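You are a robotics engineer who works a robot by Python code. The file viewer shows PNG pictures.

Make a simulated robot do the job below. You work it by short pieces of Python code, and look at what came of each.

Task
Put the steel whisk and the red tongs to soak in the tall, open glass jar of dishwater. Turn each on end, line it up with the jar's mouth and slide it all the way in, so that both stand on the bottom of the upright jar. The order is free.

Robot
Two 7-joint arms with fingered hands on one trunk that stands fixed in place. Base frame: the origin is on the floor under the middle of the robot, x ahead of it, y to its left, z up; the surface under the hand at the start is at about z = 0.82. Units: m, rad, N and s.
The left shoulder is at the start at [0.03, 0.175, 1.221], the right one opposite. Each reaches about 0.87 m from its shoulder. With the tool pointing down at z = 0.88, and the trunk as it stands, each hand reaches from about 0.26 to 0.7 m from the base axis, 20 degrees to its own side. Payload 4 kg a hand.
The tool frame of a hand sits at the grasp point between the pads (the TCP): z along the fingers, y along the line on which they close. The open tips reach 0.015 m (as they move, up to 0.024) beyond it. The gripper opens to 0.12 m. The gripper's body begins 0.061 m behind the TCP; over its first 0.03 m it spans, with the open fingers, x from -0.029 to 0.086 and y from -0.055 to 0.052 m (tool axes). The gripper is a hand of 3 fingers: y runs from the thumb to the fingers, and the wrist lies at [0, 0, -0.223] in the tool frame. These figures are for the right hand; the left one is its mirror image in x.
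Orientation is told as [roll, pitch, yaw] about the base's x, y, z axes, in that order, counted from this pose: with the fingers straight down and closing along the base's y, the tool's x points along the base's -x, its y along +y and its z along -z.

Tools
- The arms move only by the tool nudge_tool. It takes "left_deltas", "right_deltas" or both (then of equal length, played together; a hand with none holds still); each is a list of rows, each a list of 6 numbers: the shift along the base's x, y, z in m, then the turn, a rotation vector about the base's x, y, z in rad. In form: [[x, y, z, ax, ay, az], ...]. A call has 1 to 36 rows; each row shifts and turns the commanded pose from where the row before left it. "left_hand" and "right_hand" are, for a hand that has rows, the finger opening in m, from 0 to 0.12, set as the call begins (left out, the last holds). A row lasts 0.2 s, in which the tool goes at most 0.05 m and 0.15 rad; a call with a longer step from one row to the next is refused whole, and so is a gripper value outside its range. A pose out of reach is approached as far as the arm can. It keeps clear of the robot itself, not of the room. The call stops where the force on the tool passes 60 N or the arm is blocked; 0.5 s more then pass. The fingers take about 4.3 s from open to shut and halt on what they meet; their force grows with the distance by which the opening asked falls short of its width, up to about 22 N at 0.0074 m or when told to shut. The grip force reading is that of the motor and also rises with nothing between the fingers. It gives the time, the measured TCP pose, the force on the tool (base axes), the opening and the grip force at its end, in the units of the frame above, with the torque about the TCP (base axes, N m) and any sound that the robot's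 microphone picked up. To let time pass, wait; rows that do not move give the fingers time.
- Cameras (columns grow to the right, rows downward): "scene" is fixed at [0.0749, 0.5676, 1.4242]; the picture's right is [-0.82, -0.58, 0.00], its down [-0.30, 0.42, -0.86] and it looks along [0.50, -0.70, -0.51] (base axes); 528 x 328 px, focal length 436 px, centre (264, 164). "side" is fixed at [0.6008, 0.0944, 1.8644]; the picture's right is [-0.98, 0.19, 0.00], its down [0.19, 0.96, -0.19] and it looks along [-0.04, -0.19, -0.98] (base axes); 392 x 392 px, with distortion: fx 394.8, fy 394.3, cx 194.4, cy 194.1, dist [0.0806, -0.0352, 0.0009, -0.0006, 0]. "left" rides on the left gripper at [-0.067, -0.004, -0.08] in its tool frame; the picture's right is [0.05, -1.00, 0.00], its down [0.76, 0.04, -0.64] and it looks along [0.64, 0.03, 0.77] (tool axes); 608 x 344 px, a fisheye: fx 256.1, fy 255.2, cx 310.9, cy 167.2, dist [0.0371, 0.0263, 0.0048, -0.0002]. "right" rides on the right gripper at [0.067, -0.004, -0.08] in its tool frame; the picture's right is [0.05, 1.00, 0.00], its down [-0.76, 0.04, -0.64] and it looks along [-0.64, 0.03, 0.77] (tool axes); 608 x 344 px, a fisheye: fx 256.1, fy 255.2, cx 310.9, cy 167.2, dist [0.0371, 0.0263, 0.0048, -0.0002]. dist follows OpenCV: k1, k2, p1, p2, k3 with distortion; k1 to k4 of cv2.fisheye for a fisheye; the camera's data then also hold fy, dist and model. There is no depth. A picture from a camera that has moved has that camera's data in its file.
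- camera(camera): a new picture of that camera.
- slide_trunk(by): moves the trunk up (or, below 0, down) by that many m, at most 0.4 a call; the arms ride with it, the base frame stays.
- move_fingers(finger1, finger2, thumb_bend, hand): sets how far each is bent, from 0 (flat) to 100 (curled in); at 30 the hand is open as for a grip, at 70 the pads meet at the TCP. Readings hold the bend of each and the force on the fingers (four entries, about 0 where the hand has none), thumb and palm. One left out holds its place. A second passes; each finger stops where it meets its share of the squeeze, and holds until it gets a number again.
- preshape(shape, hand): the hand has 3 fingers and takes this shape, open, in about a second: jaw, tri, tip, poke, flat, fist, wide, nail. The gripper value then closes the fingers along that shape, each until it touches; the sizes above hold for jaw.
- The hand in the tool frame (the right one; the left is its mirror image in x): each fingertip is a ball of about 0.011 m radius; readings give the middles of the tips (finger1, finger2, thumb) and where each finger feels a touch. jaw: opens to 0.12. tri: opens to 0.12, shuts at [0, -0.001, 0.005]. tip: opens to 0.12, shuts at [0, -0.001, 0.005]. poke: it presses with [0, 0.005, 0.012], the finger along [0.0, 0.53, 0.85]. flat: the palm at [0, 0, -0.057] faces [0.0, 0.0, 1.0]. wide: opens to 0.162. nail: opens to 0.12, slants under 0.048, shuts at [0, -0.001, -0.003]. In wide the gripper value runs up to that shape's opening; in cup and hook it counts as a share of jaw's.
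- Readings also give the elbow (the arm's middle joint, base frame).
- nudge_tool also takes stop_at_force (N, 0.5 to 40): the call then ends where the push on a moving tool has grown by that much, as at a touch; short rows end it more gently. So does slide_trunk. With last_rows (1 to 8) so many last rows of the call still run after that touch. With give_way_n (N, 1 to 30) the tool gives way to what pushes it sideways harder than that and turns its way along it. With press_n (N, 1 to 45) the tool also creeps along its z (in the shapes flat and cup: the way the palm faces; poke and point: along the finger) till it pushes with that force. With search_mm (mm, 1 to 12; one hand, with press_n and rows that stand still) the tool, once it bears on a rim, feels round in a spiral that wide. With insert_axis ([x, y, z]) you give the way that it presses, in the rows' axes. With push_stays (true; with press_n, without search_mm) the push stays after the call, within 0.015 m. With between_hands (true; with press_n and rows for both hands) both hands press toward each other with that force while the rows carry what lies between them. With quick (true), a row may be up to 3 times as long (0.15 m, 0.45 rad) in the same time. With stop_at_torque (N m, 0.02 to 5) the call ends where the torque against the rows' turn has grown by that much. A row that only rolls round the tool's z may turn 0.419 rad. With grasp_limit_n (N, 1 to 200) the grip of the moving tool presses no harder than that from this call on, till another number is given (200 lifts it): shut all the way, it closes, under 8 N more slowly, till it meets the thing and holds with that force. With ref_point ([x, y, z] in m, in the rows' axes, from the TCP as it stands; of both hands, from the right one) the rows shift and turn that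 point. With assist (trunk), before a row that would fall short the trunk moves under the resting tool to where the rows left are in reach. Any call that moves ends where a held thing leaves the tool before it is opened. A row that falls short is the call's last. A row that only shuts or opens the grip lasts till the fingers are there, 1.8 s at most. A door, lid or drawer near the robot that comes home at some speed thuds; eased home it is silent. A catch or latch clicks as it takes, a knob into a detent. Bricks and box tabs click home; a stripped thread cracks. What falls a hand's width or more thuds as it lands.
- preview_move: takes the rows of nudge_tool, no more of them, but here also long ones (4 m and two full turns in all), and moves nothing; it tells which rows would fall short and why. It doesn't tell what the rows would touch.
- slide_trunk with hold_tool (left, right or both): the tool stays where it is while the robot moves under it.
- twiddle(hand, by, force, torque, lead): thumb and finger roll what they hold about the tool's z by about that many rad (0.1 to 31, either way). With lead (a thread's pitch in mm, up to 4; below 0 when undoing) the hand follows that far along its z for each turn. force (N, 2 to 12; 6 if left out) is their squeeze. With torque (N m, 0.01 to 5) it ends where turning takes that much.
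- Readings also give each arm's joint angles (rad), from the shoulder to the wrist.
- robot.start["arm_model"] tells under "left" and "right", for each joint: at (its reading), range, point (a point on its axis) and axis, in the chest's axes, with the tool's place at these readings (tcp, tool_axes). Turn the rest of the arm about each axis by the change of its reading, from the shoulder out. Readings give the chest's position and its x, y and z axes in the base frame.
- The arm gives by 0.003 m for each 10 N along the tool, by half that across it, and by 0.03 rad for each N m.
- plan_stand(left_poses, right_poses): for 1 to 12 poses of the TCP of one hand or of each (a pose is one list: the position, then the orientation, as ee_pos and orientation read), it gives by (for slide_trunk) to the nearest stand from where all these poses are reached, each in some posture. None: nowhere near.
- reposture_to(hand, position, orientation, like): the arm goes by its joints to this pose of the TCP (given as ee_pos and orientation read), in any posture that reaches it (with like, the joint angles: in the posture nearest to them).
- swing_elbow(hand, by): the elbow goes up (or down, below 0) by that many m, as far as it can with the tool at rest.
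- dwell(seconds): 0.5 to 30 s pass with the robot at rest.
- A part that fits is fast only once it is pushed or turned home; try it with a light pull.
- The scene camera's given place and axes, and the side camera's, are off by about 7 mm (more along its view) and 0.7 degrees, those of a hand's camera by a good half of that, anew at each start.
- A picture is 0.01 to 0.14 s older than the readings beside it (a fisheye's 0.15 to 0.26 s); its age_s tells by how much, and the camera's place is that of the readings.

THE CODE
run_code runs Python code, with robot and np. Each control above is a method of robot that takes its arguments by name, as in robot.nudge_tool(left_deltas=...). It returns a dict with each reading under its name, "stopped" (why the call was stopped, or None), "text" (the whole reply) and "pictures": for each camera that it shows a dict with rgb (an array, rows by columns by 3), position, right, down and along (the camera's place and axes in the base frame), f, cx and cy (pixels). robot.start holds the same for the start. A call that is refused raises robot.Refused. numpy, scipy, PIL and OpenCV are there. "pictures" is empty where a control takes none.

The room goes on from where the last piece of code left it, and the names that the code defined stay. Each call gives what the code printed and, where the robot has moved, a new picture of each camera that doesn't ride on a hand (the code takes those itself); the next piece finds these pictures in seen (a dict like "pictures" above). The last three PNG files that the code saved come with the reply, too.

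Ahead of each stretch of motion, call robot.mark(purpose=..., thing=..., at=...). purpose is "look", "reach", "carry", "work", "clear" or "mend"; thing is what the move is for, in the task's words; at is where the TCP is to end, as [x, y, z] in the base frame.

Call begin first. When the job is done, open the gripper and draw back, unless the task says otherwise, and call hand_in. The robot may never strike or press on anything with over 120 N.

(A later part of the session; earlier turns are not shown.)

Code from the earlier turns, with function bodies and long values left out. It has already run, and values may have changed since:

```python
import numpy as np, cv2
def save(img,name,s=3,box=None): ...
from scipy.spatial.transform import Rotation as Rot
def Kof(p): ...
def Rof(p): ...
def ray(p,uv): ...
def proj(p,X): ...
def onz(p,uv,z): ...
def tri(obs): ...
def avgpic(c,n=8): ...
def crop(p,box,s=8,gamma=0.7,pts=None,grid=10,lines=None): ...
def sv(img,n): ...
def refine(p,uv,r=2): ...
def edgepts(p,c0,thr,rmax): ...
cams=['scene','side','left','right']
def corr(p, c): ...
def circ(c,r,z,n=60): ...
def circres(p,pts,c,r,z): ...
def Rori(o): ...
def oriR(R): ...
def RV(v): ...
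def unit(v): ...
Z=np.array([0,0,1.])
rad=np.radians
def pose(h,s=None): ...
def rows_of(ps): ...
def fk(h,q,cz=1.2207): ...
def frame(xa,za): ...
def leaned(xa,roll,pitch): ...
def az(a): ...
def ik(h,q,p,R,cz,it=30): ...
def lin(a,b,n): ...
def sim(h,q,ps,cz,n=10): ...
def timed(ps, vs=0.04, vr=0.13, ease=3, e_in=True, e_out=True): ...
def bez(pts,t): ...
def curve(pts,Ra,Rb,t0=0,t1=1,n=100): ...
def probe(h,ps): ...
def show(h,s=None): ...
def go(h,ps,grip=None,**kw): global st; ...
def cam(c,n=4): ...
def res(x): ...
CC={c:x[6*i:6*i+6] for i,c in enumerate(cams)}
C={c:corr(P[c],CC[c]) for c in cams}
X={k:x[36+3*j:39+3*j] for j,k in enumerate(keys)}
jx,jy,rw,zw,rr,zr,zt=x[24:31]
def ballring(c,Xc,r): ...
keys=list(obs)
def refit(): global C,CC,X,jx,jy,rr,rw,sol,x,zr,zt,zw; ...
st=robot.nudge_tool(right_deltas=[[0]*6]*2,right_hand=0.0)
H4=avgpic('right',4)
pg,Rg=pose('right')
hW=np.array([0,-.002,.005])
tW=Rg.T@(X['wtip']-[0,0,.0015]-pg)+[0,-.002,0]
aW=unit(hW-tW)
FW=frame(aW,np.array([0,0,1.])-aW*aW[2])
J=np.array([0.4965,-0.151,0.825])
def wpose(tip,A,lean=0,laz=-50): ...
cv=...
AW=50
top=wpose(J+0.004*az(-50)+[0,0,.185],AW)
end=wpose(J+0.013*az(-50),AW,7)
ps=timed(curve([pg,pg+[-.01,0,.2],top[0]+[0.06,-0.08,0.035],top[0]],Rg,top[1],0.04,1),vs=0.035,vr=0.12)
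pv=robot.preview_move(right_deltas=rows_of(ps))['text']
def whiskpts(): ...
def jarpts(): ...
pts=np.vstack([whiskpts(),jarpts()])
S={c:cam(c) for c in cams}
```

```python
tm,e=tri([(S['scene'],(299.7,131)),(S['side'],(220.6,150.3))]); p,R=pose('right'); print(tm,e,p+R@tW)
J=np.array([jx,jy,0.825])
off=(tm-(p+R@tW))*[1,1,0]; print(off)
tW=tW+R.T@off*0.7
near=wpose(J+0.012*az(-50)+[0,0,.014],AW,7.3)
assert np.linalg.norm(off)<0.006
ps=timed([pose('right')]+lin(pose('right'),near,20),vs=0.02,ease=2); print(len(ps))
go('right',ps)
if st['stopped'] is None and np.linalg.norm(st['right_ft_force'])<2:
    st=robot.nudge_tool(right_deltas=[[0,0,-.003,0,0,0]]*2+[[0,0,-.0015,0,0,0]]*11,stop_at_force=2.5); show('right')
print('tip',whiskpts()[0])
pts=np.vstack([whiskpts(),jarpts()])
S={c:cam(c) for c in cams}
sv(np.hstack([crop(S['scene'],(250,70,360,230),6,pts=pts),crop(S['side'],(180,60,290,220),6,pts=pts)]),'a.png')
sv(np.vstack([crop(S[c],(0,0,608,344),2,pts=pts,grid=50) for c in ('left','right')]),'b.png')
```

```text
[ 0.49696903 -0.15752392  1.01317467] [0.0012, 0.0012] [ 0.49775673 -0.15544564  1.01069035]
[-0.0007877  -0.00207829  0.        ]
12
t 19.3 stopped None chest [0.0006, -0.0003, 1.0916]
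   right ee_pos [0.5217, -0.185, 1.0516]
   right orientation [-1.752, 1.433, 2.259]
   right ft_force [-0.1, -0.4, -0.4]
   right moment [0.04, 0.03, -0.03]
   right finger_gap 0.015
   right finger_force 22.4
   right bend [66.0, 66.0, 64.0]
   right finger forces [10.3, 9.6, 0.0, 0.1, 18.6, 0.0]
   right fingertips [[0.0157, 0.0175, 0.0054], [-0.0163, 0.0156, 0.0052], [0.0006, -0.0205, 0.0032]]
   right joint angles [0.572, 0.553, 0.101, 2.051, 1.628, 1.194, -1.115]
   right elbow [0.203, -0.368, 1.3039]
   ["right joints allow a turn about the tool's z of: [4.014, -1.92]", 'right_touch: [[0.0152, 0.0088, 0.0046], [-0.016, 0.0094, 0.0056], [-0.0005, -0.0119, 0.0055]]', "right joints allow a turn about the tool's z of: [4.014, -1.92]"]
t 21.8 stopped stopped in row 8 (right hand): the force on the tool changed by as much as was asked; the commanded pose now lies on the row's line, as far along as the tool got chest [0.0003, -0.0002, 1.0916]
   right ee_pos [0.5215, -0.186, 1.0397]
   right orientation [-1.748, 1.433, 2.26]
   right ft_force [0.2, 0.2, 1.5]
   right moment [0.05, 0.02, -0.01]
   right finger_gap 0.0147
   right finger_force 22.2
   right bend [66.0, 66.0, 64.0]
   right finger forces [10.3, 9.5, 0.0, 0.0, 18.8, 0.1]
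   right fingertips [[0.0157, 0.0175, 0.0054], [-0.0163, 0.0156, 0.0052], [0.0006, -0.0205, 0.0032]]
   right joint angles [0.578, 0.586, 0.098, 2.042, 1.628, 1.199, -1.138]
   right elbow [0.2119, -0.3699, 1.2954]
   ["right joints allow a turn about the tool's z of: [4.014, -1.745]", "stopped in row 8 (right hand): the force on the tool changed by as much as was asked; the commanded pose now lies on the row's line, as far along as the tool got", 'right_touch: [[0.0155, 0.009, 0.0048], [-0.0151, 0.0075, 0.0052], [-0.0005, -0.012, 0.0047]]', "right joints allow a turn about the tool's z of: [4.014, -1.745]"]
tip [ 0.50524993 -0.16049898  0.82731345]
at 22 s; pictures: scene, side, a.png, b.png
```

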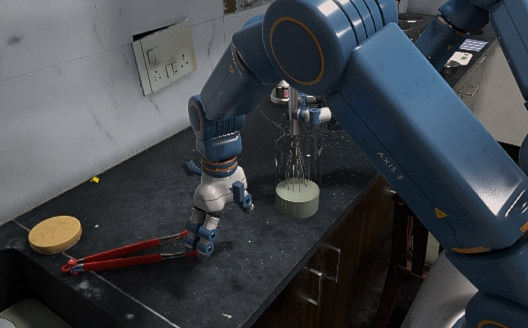

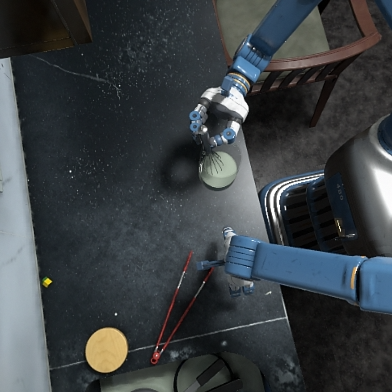

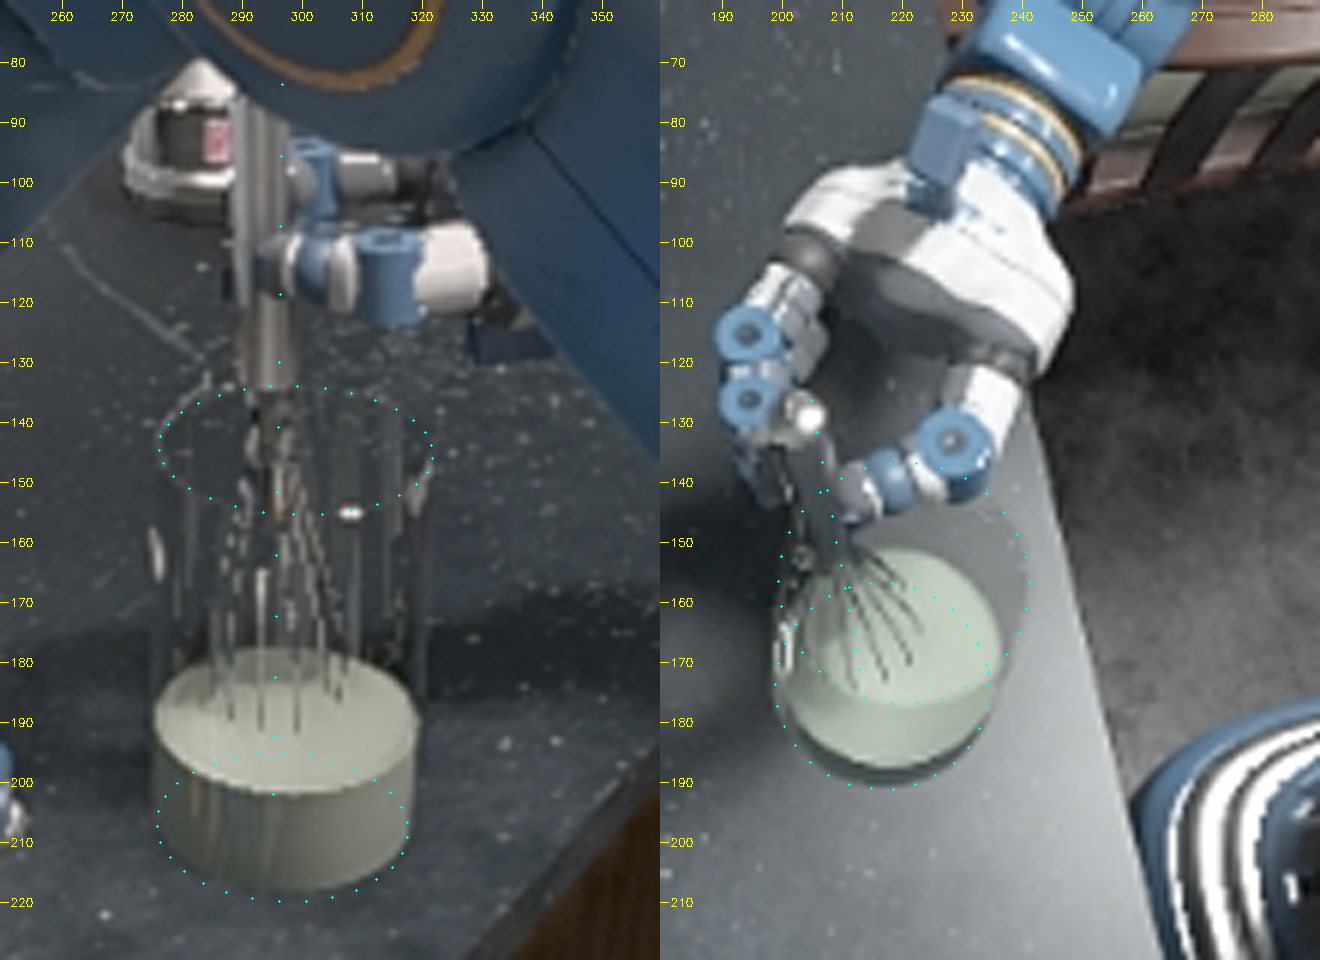

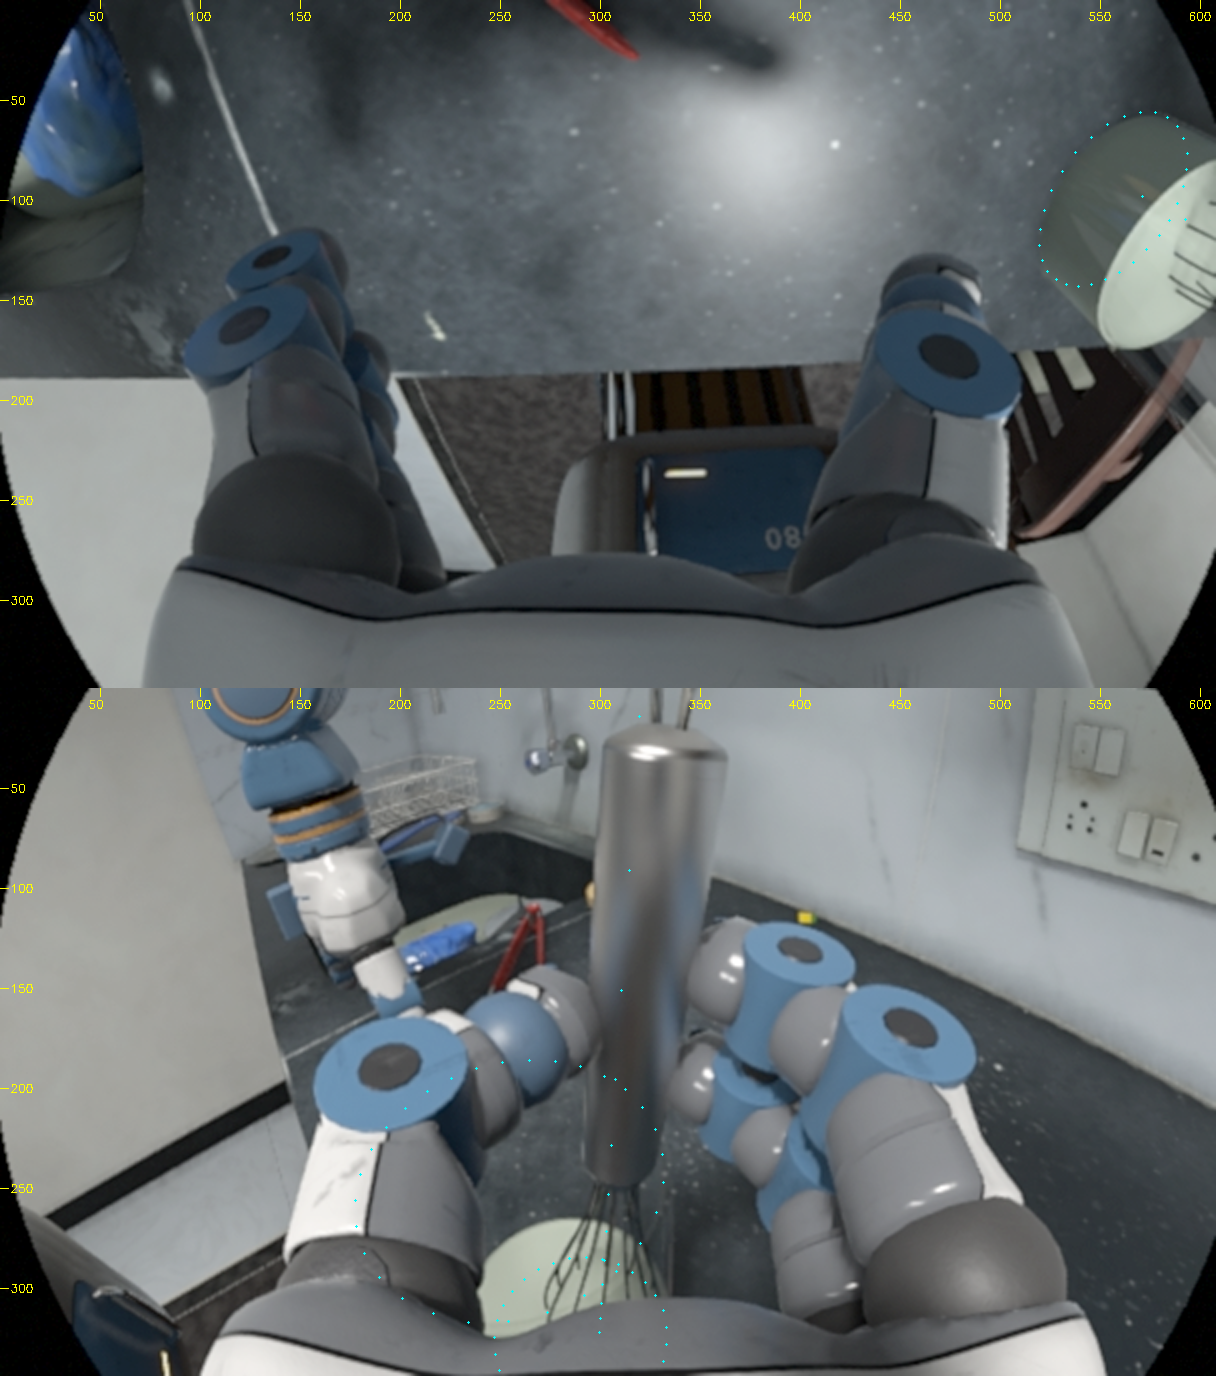

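```python
p,R=pose('right'); back=p-0.13*unit(R[:,2]*[1,1,0])+[0,0,.01]
robot.mark(purpose='clear',thing='steel whisk',at=list(map(float,back)))
st=robot.nudge_tool(right_deltas=[[0]*6],right_hand=0.05); show('right')
if st['right_finger_gap']>0.04:
    go('right',timed([(p,R)]+lin((p,R),(back,R),10),vs=0.025),0.09)
pts=jarpts()
S={c:cam(c) for c in cams}
sv(np.hstack([crop(S['scene'],(250,70,360,230),6,pts=pts),crop(S['side'],(170,60,280,220),6,pts=pts)]),'a.png')
sv(np.vstack([crop(S[c],(0,0,608,344),2,pts=pts,grid=50) for c in ('left','right')]),'b.png')
```

```text
t 23.2 stopped None chest [0.0005, -0.0002, 1.0916]
   right ee_pos [0.5225, -0.1854, 1.0394]
   right orientation [-1.745, 1.434, 2.265]
   right ft_force [-0.3, -0.1, 0.4]
   right moment [0.02, -0.02, 0.0]
   right finger_gap 0.0492
   right finger_force 0.1
   right bend [54.0, 54.0, 53.0]
   right finger forces [0.1, 0.0, 0.0, 0.1, 0.1, 0.1]
   right fingertips [[0.0149, 0.0348, 0.0053], [-0.0157, 0.0351, 0.0052], [0.0, -0.0378, 0.0025]]
   right joint angles [0.578, 0.586, 0.098, 2.042, 1.627, 1.201, -1.14]
   right elbow [0.2119, -0.3699, 1.2954]
   ["right joints allow a turn about the tool's z of: [4.014, -1.745]", 'right_mean force: [-0.01, -0.41, 0.56]', "right joints allow a turn about the tool's z of: [4.014, -1.745]"]
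t 25.9 stopped None chest [0.0004, -0.0002, 1.0916]
   right ee_pos [0.438, -0.2843, 1.0505]
   right orientation [-1.734, 1.433, 2.281]
   right ft_force [-0.8, 0.2, 0.1]
   right moment [0.02, 0.01, -0.01]
   right finger_gap 0.0905
   right finger_force 0.0
   right bend [40.0, 40.0, 40.0]
   right finger forces [0.1, 0.0, 0.0, 0.1, 0.0, 0.0]
   right fingertips [[0.0149, 0.0562, 0.0048], [-0.0153, 0.056, 0.0054], [-0.0008, -0.0566, 0.0036]]
   right joint angles [0.785, 0.452, -0.031, 2.079, 1.365, 1.435, -1.051]
   right elbow [0.1562, -0.3931, 1.3141]
   ["right joints allow a turn about the tool's z of: [4.014, -1.92]", "right joints allow a turn about the tool's z of: [4.014, -1.92]"]
at 26 s; pictures: scene, side, a.png, b.png
```

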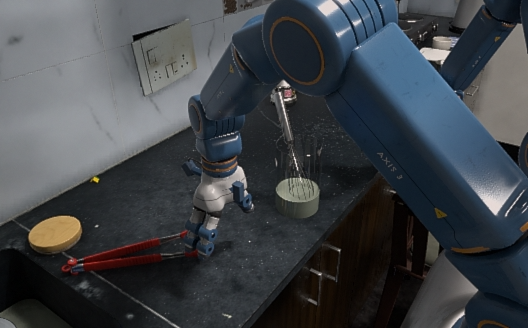

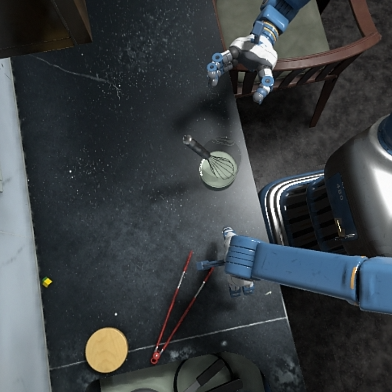

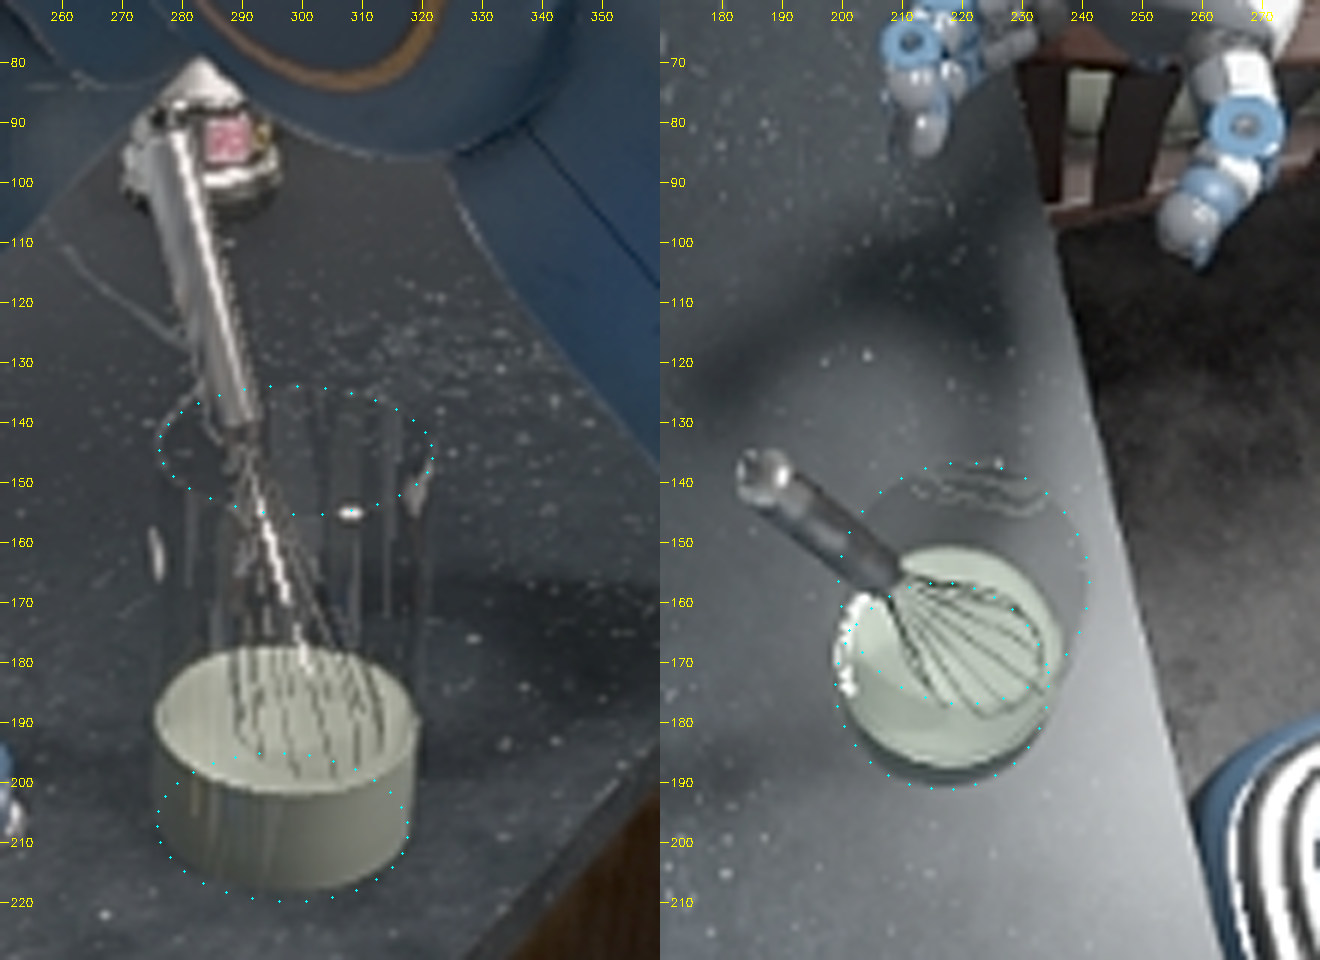

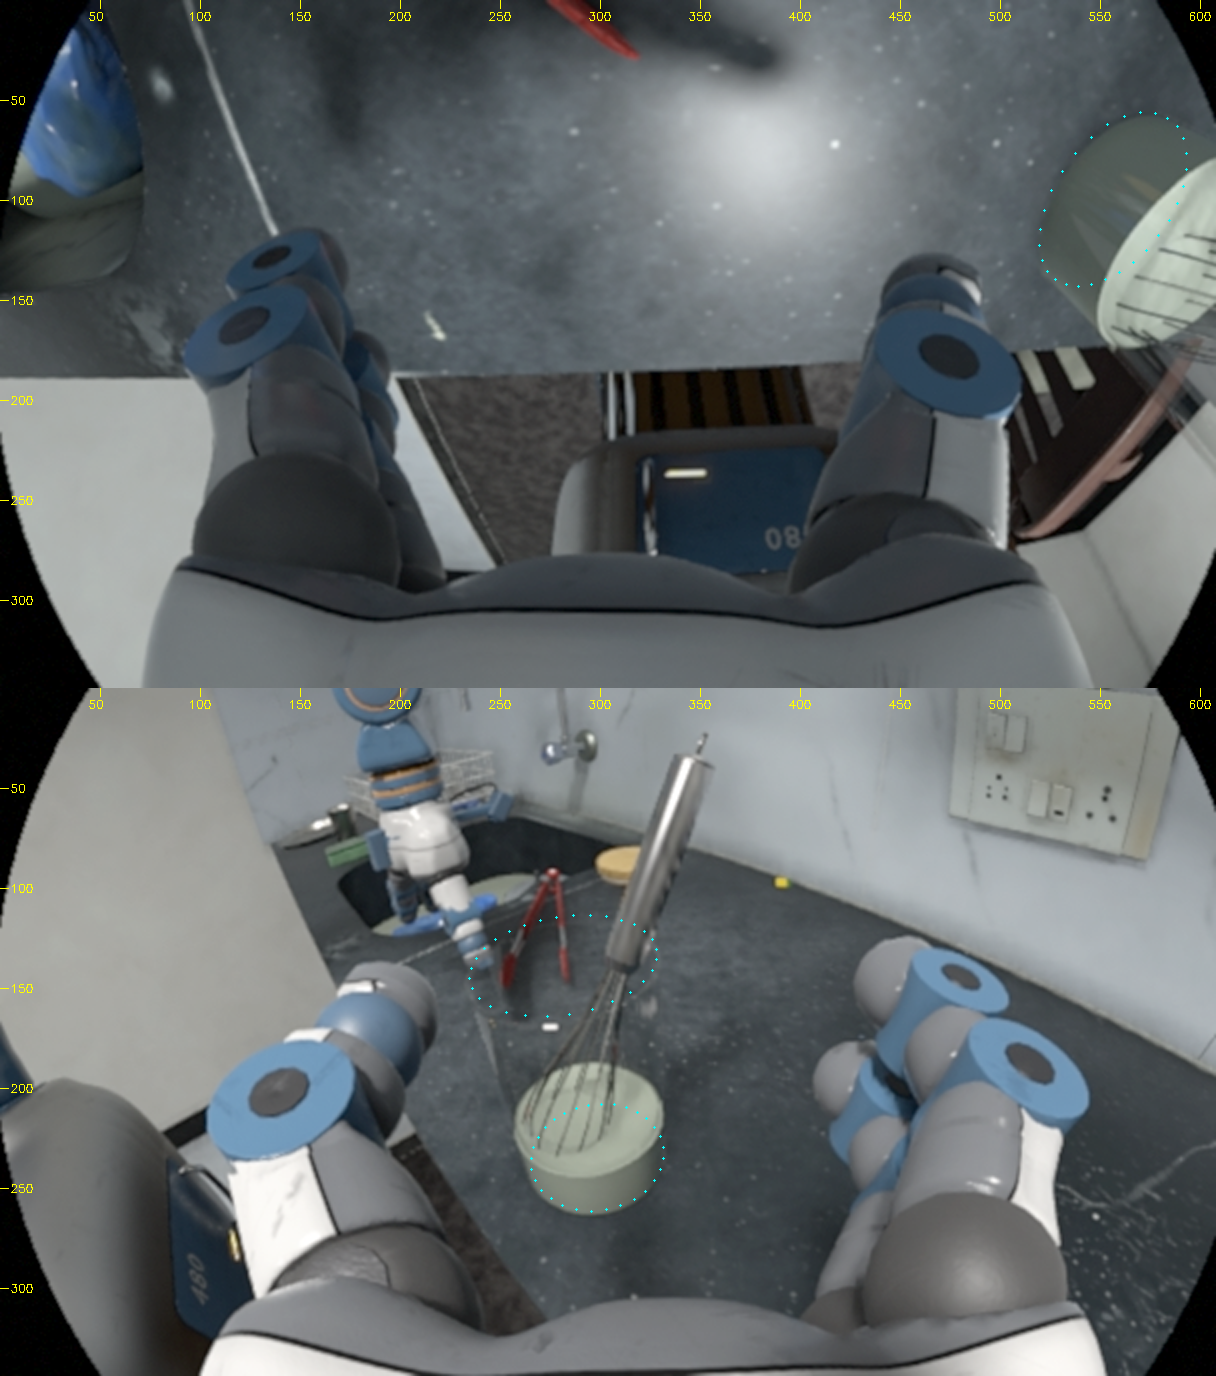

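```python
wb,e=tri([(S['scene'],(278.5,92)),(S['side'],(187.5,139.5)),(S['right'],(347,37))]); print(wb,e)
wf,e=tri([(S['scene'],(289.7,140)),(S['side'],(207,155)),(S['right'],(311.5,138))]); print(wf,e)
wc,e=tri([(S['scene'],(301.3,192.3)),(S['side'],(223,168.5)),(S['right'],(285,219))]); print(wc,e)
u=unit(wb-wc); print('az',np.degrees(np.arctan2(u[1],u[0])),'lean',np.degrees(np.arccos(u[2])),wc-J,wf-J)
sh=np.array([0,0,0.82-zt])
Hh=X['thinge']*[1,1,0]; dT=unit(((X['tA']+X['tB'])/2-X['thinge'])*[1,1,0]); nT=np.cross(Z,dT); print(dT,nT)
for uv in [(156.7,346),(162,349.6),(177.5,288),(194.7,296.7),(184,270.7),(204.2,280.7),(191.3,250.3),(153.4,364)]:
    q=onz(C['side'],uv,zt+.018)-Hh; print(uv,round(q@dT,4),round(q@nT,4))
a=onz(C['side'],(162,349.6),zt+.018); b=onz(C['side'],(194.7,296.7),zt+.018)
pts=[]
for t in np.linspace(0,1,25):
    q=a+(b-a)*t
    for dz in (0,.005,.023): pts.append([q[0],q[1],zt+dz])
sv(crop(C['scene'],(55,230,170,285),12,pts=np.array(pts)),'a.png')
sv(crop(S['right'],(225,15,375,275),4,grid=20),'b.png')
```

```text
[ 0.56591591 -0.17862663  1.07413392] [0.0025, 0.0015, 0.0019]
[ 0.52536492 -0.16600181  0.97627103] [0.0036, 0.0017, 0.003]
[ 0.48271803 -0.15243184  0.86589629] [0.0028, 0.001, 0.002]
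az -17.476568876675685 lean 22.727268181996557 [-1.38255143e-02  5.70070505e-05  4.08962942e-02] [ 0.02882138 -0.01351296  0.15127103]
[-0.61218228 -0.79071667 -0.        ] [ 0.79071667 -0.61218228  0.        ]
(156.7, 346) 0.0173 0.0065
(162, 349.6) 0.0157 -0.0087
(177.5, 288) 0.1597 0.0223
(194.7, 296.7) 0.1599 -0.0254
(184, 270.7) 0.2045 0.0266
(204.2, 280.7) 0.205 -0.0298
(191.3, 250.3) 0.2581 0.0326
(153.4, 364) -0.0216 -0.0049
at 26 s; pictures: a.png, b.png
```

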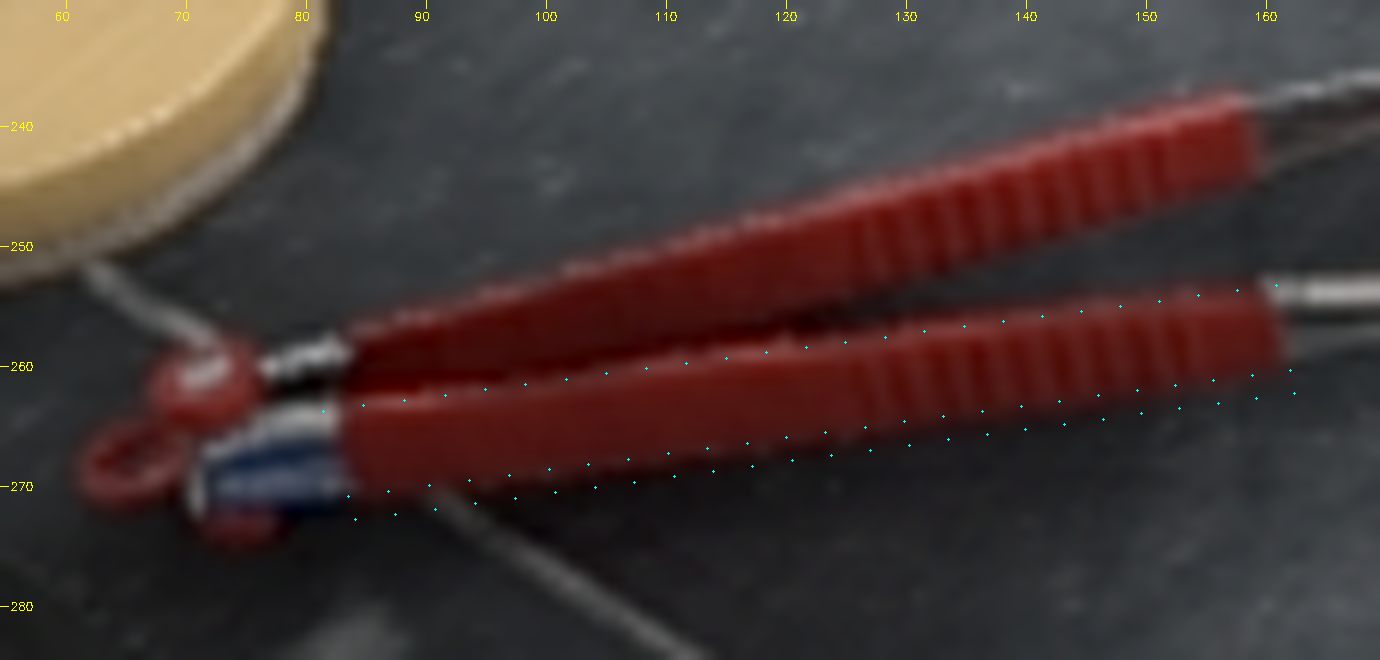

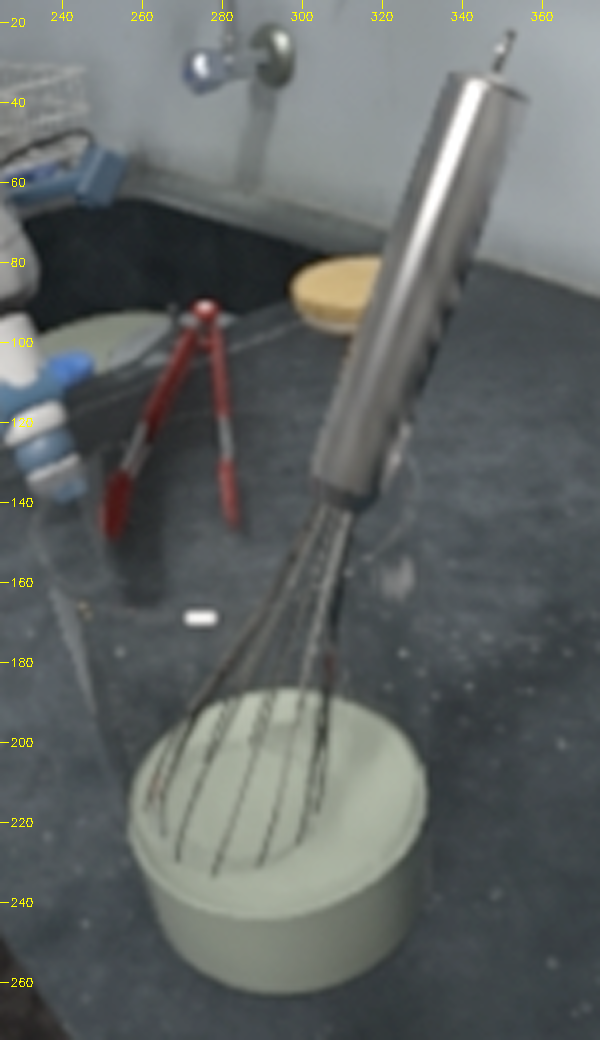

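```python
sT=0.06
gT=Hh+sT*dT-0.0012*nT+[0,0.001,0]; gT[2]=0.841
for ro,pi_ in ((3.5,6.5),(4,7),(4.5,7.5),(5,8)):
    RT=leaned(-dT,-rad(ro),rad(pi_)); w=gT-.223*RT[:,2]
    print(ro,pi_,np.linalg.norm(w-[.030,.175,1.0916]).round(4),robot.preview_move(left_deltas=rows_of([pose('left'),(gT+[0,0,.05],RT),(gT,RT)]))['text'][:150],ik('left',[0.19,1.34,0.38,0.56,-0.75,1.11,-0.53],gT,RT,1.0916,100))
RT=leaned(-dT,-rad(4),rad(7)); F0=frame(-dT,-Z)
for cz in (1.0916,1.22):
  for A in (-18,-28):
    R1=frame(Z,az(A))@F0.T@RT
    for nm,p,R in (('top',J+[0,0,.385],R1),('end',J+RV(np.cross(Z,-az(A))*rad(6))@[0,0,.202],RV(np.cross(Z,-az(A))*rad(6))@R1)):
        for q0 in ([-0.4,0.6,0.0,2.1,-0.6,-1.1,-1.4],[0.4,1.1,0.9,2.1,0,-1.0,-2.4]):
            q,e=ik('left',q0,p,R,cz,100); print(cz,A,nm,q.round(2),round(e,4),fk('left',q,cz)[2][[3,5]].round(3).tolist())
```

```text
3.5 6.5 0.6434 every row is in reach
left fingertips at the last pose, as now bent (base frame): [[0.746, 0.159, 0.839], [0.764, 0.182, 0.843], [0.642, 0.258, 0.834] (array([ 0.1103386 ,  1.44909075,  0.34584114,  0.33527649, -0.76930034,
        1.27721288, -0.56977369]), np.float64(9.512976189525635e-05))
4 7 0.6407 every row is in reach
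left fingertips at the last pose, as now bent (base frame): [[0.746, 0.159, 0.84], [0.764, 0.182, 0.843], [0.642, 0.258, 0.833]] (array([ 0.12529953,  1.40373732,  0.34006275,  0.43629669, -0.77640682,
        1.22594169, -0.52991471]), np.float64(4.221204553763573e-05))
4.5 7.5 0.638 every row is in reach
left fingertips at the last pose, as now bent (base frame): [[0.746, 0.159, 0.84], [0.764, 0.182, 0.844], [0.642, 0.258, 0.833]] (array([ 0.13494483,  1.37275691,  0.33510006,  0.50556288, -0.78276894,
        1.18648055, -0.50120525]), np.float64(9.490431500514276e-05))
5 8 0.6353 every row is in reach
left fingertips at the last pose, as now bent (base frame): [[0.746, 0.159, 0.841], [0.764, 0.183, 0.845], [0.642, 0.258, 0.832] (array([ 0.14180749,  1.34918744,  0.33048286,  0.55847039, -0.78877557,
        1.15336904, -0.47810934]), np.float64(4.4388755891098116e-05))
1.0916 -18 top [-0.79  0.55 -0.01  2.15  0.42 -1.15 -2.07] 0.0 [[0.175, 0.128, 1.39], [0.292, -0.07, 1.183]]
1.0916 -18 top [ 0.02  0.86  1.01  2.15  0.31 -1.38 -2.69] 0.0001 [[0.295, 0.22, 1.291], [0.292, -0.07, 1.183]]
1.0916 -18 end [-0.56  1.1   0.08  2.18  0.16 -1.8  -1.95] 0.0 [[0.294, 0.056, 1.26], [0.275, -0.064, 0.976]]
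1.0916 -18 end [ 0.05  1.35  0.69  2.18 -0.3  -1.76 -2.64] 0.0 [[0.362, 0.185, 1.138], [0.275, -0.064, 0.976]]
1.0916 -28 top [-0.7   0.51 -0.01  2.18  0.14 -1.05 -1.92] 0.0 [[0.178, 0.152, 1.391], [0.309, -0.035, 1.183]]
1.0916 -28 top [ 0.14  0.82  1.04  2.18  0.17 -1.15 -2.62] 0.0001 [[0.288, 0.254, 1.291], [0.309, -0.035, 1.183]]
1.0916 -28 end [-0.48  1.06  0.04  2.21 -0.1  -1.73 -1.92] 0.0 [[0.303, 0.085, 1.264], [0.294, -0.027, 0.976]]
1.0916 -28 end [ 0.18  1.31  0.7   2.21 -0.46 -1.53 -2.6 ] 0.0 [[0.358, 0.23, 1.135], [0.294, -0.027, 0.976]]
1.22 -18 top [-0.65  0.88  0.05  2.18  0.28 -1.49 -1.95] 0.0 [[0.252, 0.078, 1.452], [0.292, -0.07, 1.183]]
1.22 -18 top [ 0.04  1.16  0.82  2.18 -0.02 -1.59 -2.63] 0.0 [[0.346, 0.198, 1.328], [0.292, -0.07, 1.183]]
1.22 -18 end [-0.41  1.49  0.09  1.94 -0.03 -1.94 -2.  ] 0.0 [[0.336, 0.044, 1.26], [0.275, -0.064, 0.976]]
1.22 -18 end [ 0.1   1.65  0.51  1.94 -0.55 -1.78 -2.57] 0.0 [[0.36, 0.168, 1.161], [0.275, -0.064, 0.976]]
1.22 -28 top [-0.57  0.84  0.02  2.21  0.01 -1.42 -1.88] 0.0 [[0.259, 0.105, 1.454], [0.309, -0.035, 1.183]]
1.22 -28 top [ 0.15  1.13  0.84  2.21 -0.16 -1.36 -2.6 ] 0.0 [[0.341, 0.236, 1.327], [0.309, -0.035, 1.183]]
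1.22 -28 end [-0.35  1.44  0.03  1.98 -0.25 -1.87 -1.97] 0.0 [[0.344, 0.068, 1.266], [0.294, -0.027, 0.976]]
1.22 -28 end [ 0.22  1.61  0.51  1.98 -0.73 -1.56 -2.53] 0.0 [[0.358, 0.213, 1.161], [0.294, -0.027, 0.976]]
at 26 s; pictures: scene, side
```

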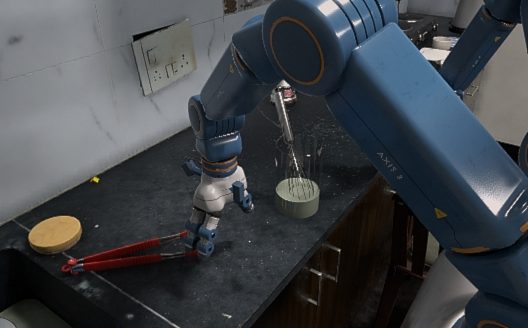

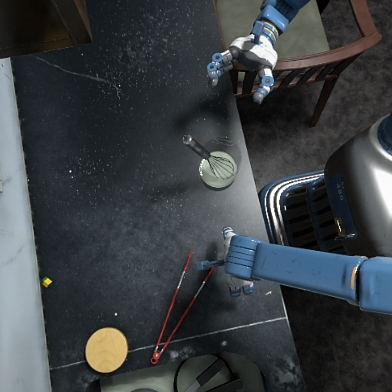

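```python
def jpath(h,qa,qb,pa,pb,cz,n=16):
    out=[]; A=fk(h,qa,cz);B=fk(h,qb,cz)
    for t in np.linspace(0,1,n+1):
        p,R,_=fk(h,qa+(qb-qa)*t,cz)
        dp=(pa[0]-A[0])*(1-t)+(pb[0]-B[0])*t
        dr=Rot.from_matrix(pa[1]@A[1].T).as_rotvec()*(1-t)+Rot.from_matrix(pb[1]@B[1].T).as_rotvec()*t
        out.append((p+dp,RV(dr)@R))
    return out
cz=1.0916; A=-20
for flip in (True,False):
    RTx=leaned(-dT,-rad(4),rad(7)) if flip else leaned(-dT,-rad(3),rad(8))@RV([0,0,np.pi])
    o7=0 if flip else np.pi
    qa,_=ik('left',[0.12,1.4,0.34,0.44,-0.77,1.22,-0.53+o7],gT,RTx,cz,100)
    R1=frame(Z,az(A))@F0.T@RTx; L=RV(np.cross(Z,-az(A))*rad(5))
    top=(J+[0,0,.385],R1); end=(J+0.007*az(A)+L@[0,0,.202],L@R1)
    qb,_=ik('left',[-0.5,0.6,0.3,2.15,0.3,-1.15,-2.2+o7],*top,cz,100)
    cv=jpath('left',qa,qb,(gT,RTx),top,cz,14)
    ps=[pose('left'),(gT+[0,0,.05],RTx)]+cv+lin(top,end,3)
    print(flip,qa.round(2),qb.round(2)); probe('left',ps)
    print(robot.preview_move(left_deltas=rows_of(ps+[(end[0]-0.05*az(A)+[0,0,.05],end[1]),(end[0]-0.07*az(A)+[0,0.04,.17],end[1])]))['text'])
    tl=RTx.T@(0.2*dT)
    if flip:
        for p,R in cv: print(p.round(3),(p+R@tl).round(3),np.linalg.norm((p+R@tl-J)[:2]).round(3))
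```

```text
True [ 0.12  1.4   0.34  0.44 -0.77  1.23 -0.53] [-0.5   0.56  0.31  2.16  0.36 -1.18 -2.2 ]
   n 19 1 left hand would fall short: row 24, 25, 26, 27 (row 24: the arm would meet the robot's body; short by 0.0 m and 0.489 rad; another posture of the arm reaches the last pose; with assist the robot looks
   n 19 -1 every row is in reach
every row is in reach
left fingertips at the last pose, as now bent (base frame): [[0.399, -0.153, 1.182], [0.393, -0.15, 1.212], [0.453, -0.02, 1.198]]
[0.698 0.214 0.841] [0.576 0.055 0.841] 0.223
[0.723 0.151 0.863] [0.572 0.02  0.856] 0.188
[0.738 0.087 0.89 ] [ 0.567 -0.015  0.869] 0.154
[0.742 0.026 0.922] [ 0.562 -0.05   0.881] 0.121
[ 0.739 -0.03   0.956] [ 0.557 -0.086  0.893] 0.09
[ 0.728 -0.08   0.991] [ 0.552 -0.12   0.905] 0.064
[ 0.711 -0.122  1.026] [ 0.546 -0.153  0.917] 0.049
[ 0.69  -0.156  1.059] [ 0.54  -0.182  0.93 ] 0.052
[ 0.666 -0.181  1.09 ] [ 0.534 -0.205  0.943] 0.065
[ 0.64  -0.196  1.119] [ 0.528 -0.222  0.955] 0.076
[ 0.613 -0.203  1.143] [ 0.522 -0.23   0.967] 0.082
[ 0.585 -0.202  1.164] [ 0.517 -0.228  0.978] 0.078
[ 0.556 -0.193  1.182] [ 0.511 -0.214  0.988] 0.064
[ 0.527 -0.176  1.197] [ 0.505 -0.189  0.999] 0.038
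[ 0.497 -0.152  1.21 ] [ 0.497 -0.152  1.01 ] 0.0
False [ 0.11  1.41  0.32  0.42 -0.78  1.24  2.62] [-0.51  0.58  0.31  2.15  0.37 -1.22  0.94]
   n 19 1 every row is in reach
   n 19 -1 left hand would fall short: row 26, 27 (row 26: joint 2, 7 at its end (1 is at the shoulder); short by 0.001 m and 0.192 rad; another posture of the arm reaches the last pose; with assist the robot lo
every row is in reach
left fingertips at the last pose, as now bent (base frame): [[0.45, -0.02, 1.213], [0.456, -0.023, 1.183], [0.395, -0.152, 1.197]]
at 26 s; pictures: scene, side
```

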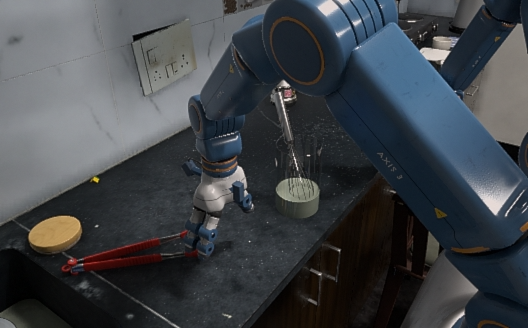

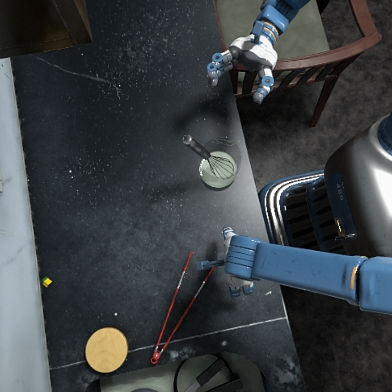

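```python
RT=leaned(-dT,-rad(2.5),rad(8.8))@RV([0,0,np.pi]); print(np.linalg.norm(gT-.223*RT[:,2]-[.030,.175,1.0916]))
p0,Ra=pose('left')
ps=timed(curve([p0,gT+[-.03,-.02,.085],gT+[0,0,.045]],Ra,RT),vs=0.028); print(len(ps))
pv=robot.preview_move(left_deltas=rows_of(ps+[(gT,RT)]))['text']; print(pv)
if pv.startswith('every'):
    robot.mark(purpose='reach',thing='red tongs',at=list(map(float,gT)))
    go('left',ps,0.056)
L1=avgpic('left',4)
pts=np.array([X[k] for k in keys if k[0]=='t']+[gT])
sv(crop(corr(L1,CC['left']),(0,0,608,344),2,pts=pts,grid=50),'a.png')
sv(crop(corr(L1,CC['left']),(240,0,400,300),4,pts=pts,grid=20),'b.png')
```

```text
0.6407748561134815
14
every row is in reach
left fingertips at the last pose, as now bent (base frame): [[0.652, 0.27, 0.836], [0.634, 0.246, 0.831], [0.756, 0.17, 0.842]]
t 28.9 stopped None chest [0.0003, -0.0003, 1.0916]
   left ee_pos [0.6978, 0.2133, 0.886]
   left orientation [-0.043, -0.149, 0.915]
   left ft_force [-0.3, 0.9, -0.1]
   left moment [-0.03, 0.01, 0.02]
   left finger_gap 0.056
   left finger_force 0.1
   left bend [51.0, 51.0, 51.0]
   left finger forces [0.0, 0.1, 0.0, 0.1, 0.0, 0.0]
   left fingertips [[-0.0146, 0.039, 0.005], [0.0151, 0.0386, 0.005], [0.0004, -0.0405, 0.0026]]
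   left joint angles [-0.047, 1.34, -0.321, 0.435, -0.133, 1.241, 2.489]
   left elbow [0.3647, 0.1878, 1.1318]
   ["left joints allow a turn about the tool's z of: [5.585, -0.524]", "left joints allow a turn about the tool's z of: [5.585, -0.524]"]
at 29 s; pictures: scene, side, a.png, b.png
```

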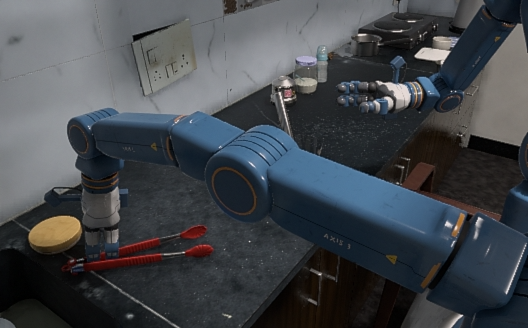

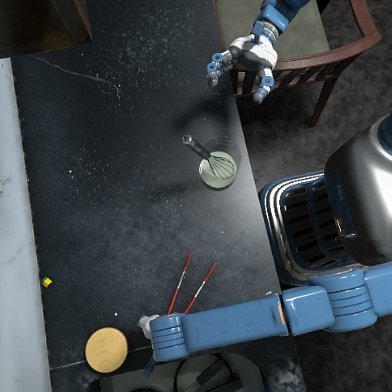

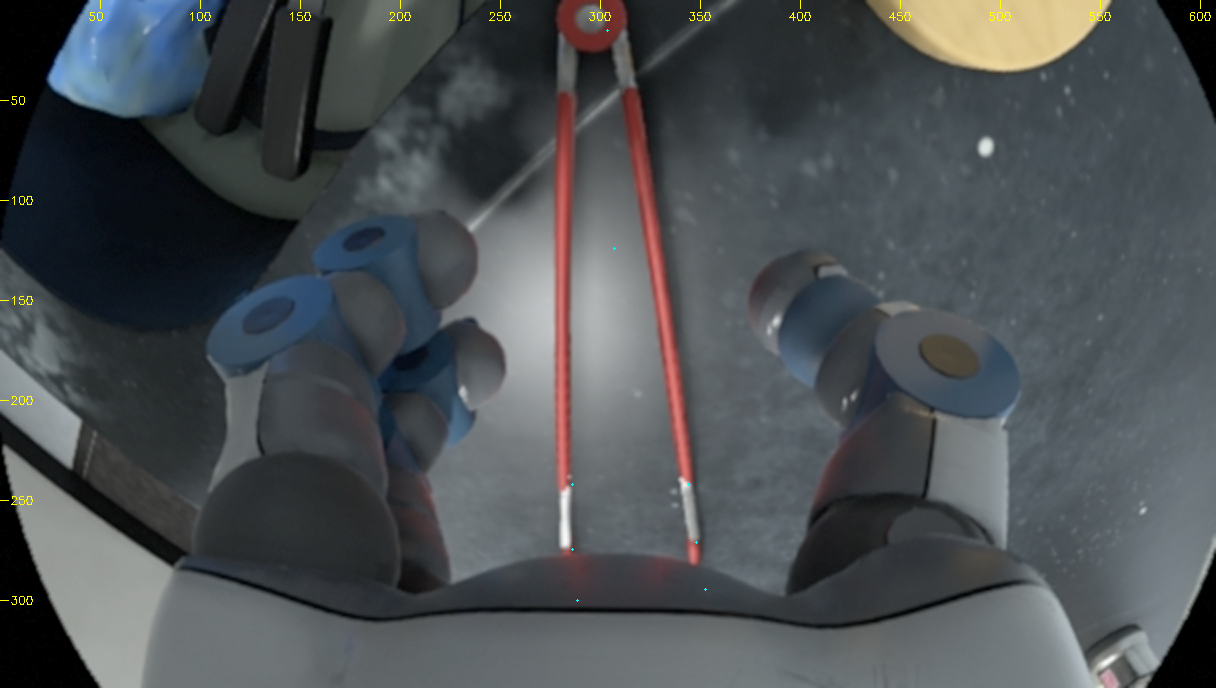

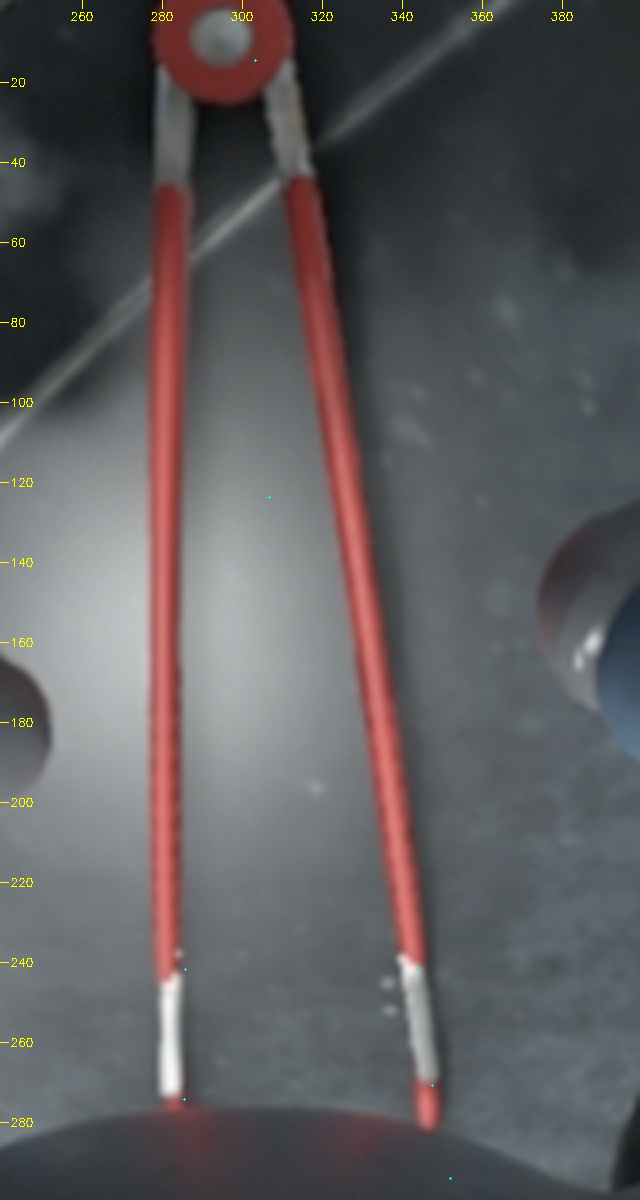

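```python
l1=corr(L1,CC['left']); p,R=pose('left')
def intool(c,uv,z,h='left'):
    p,R=pose(h); o,d=ray(c,uv); o=R.T@(o-p); d=R.T@d; return o+d*(z-o[2])/d[2]
for uv,z in (((238.7,130),.005),((252.7,183),.005),((374,152),.0026)): print('pad edge',intool(l1,uv,z).round(4))
hn=onz(l1,(295,9),.8475); print('hinge',hn)
for a,b in (((282.5,46),(315,44)),((280.6,124),(326.6,124)),((281,200),(337,198)),((281.7,243),(342.5,240)),((282.3,273.5),(346,269))):
    A_,B_=onz(l1,a,.841),onz(l1,b,.841); m=(A_+B_)/2; print(m.round(4),'s',((m-hn)@dT).round(4),'lat',((m-gT)@nT).round(4),'sep',np.linalg.norm(A_-B_).round(4))
print('thick',np.linalg.norm(onz(l1,(276.8,124),.84)-onz(l1,(284.8,124),.84)))
print('spot',onz(l1,(492.5,73),.82),X['s1'])
sd=cam('side'); sv(crop(sd,(160,235,235,320),10),'a.png')
```

```text
pad edge [-0.016   0.0274  0.005 ]
pad edge [0.0136 0.0274 0.005 ]
pad edge [-0.0037 -0.0275  0.0026]
hinge [0.73488478 0.26395643 0.8475    ]
[0.7243 0.2495 0.841 ] s 0.018 lat -0.0014 sep 0.0165
[0.697  0.2148 0.841 ] s 0.0621 lat -0.0018 sep 0.0262
[0.6636 0.1719 0.841 ] s 0.1164 lat -0.0019 sep 0.038
[0.637  0.1379 0.841 ] s 0.1596 lat -0.0021 sep 0.0477
[0.6119 0.106  0.841 ] s 0.2002 lat -0.0024 sep 0.0569
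thick 0.004591718134466855
spot [0.8199393  0.15314375 0.82      ] [0.82026203 0.14952712 0.82156267]
at 29 s; pictures: a.png
```

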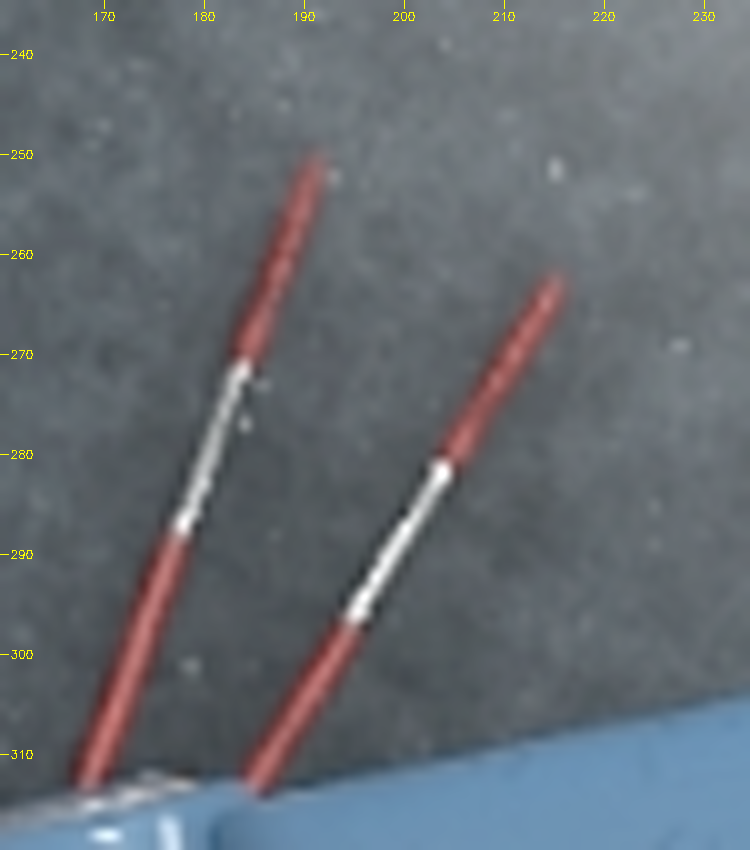

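```python
gT=np.array([0.6972,0.2160,0.8405]); print(np.linalg.norm(gT-.223*RT[:,2]-[.030,.175,1.0916]))
ps=timed(curve([pose('left')[0],gT],pose('left')[1],RT),vs=0.005,ease=2,e_in=False)
pv=robot.preview_move(left_deltas=rows_of(ps))['text']; print(pv)
if pv.startswith('every'):
    go('left',ps,0.046,stop_at_force=3)
L2=avgpic('left',4); sv(crop(L2,(0,0,608,344),2,grid=50),'a.png')
```

```text
0.6397725604754632
every row is in reach
left fingertips at the last pose, as now bent (base frame): [[0.676, 0.253, 0.837], [0.658, 0.229, 0.832], [0.729, 0.193, 0.84]]
t 31.8 stopped None chest [0.0004, -0.0003, 1.0916]
   left ee_pos [0.6976, 0.2161, 0.8403]
   left orientation [-0.044, -0.157, 0.924]
   left ft_force [0.5, -0.2, 0.5]
   left moment [-0.01, 0.04, 0.0]
   left finger_gap 0.0464
   left finger_force 0.0
   left bend [55.0, 55.0, 54.0]
   left finger forces [0.0, 0.8, 0.0, 0.0, 0.0, 0.0]
   left fingertips [[-0.0155, 0.0329, 0.0041], [0.0148, 0.0329, 0.0042], [0.0008, -0.0349, 0.0025]]
   left joint angles [-0.026, 1.393, -0.328, 0.466, -0.133, 1.15, 2.503]
   left elbow [0.3649, 0.1856, 1.1125]
   ["left joints allow a turn about the tool's z of: [5.585, -0.524]", 'left_touch: [None, [0.0226, 0.0301, 0.0165], None]', "left joints allow a turn about the tool's z of: [5.585, -0.524]"]
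at 32 s; pictures: scene, side, a.png
```

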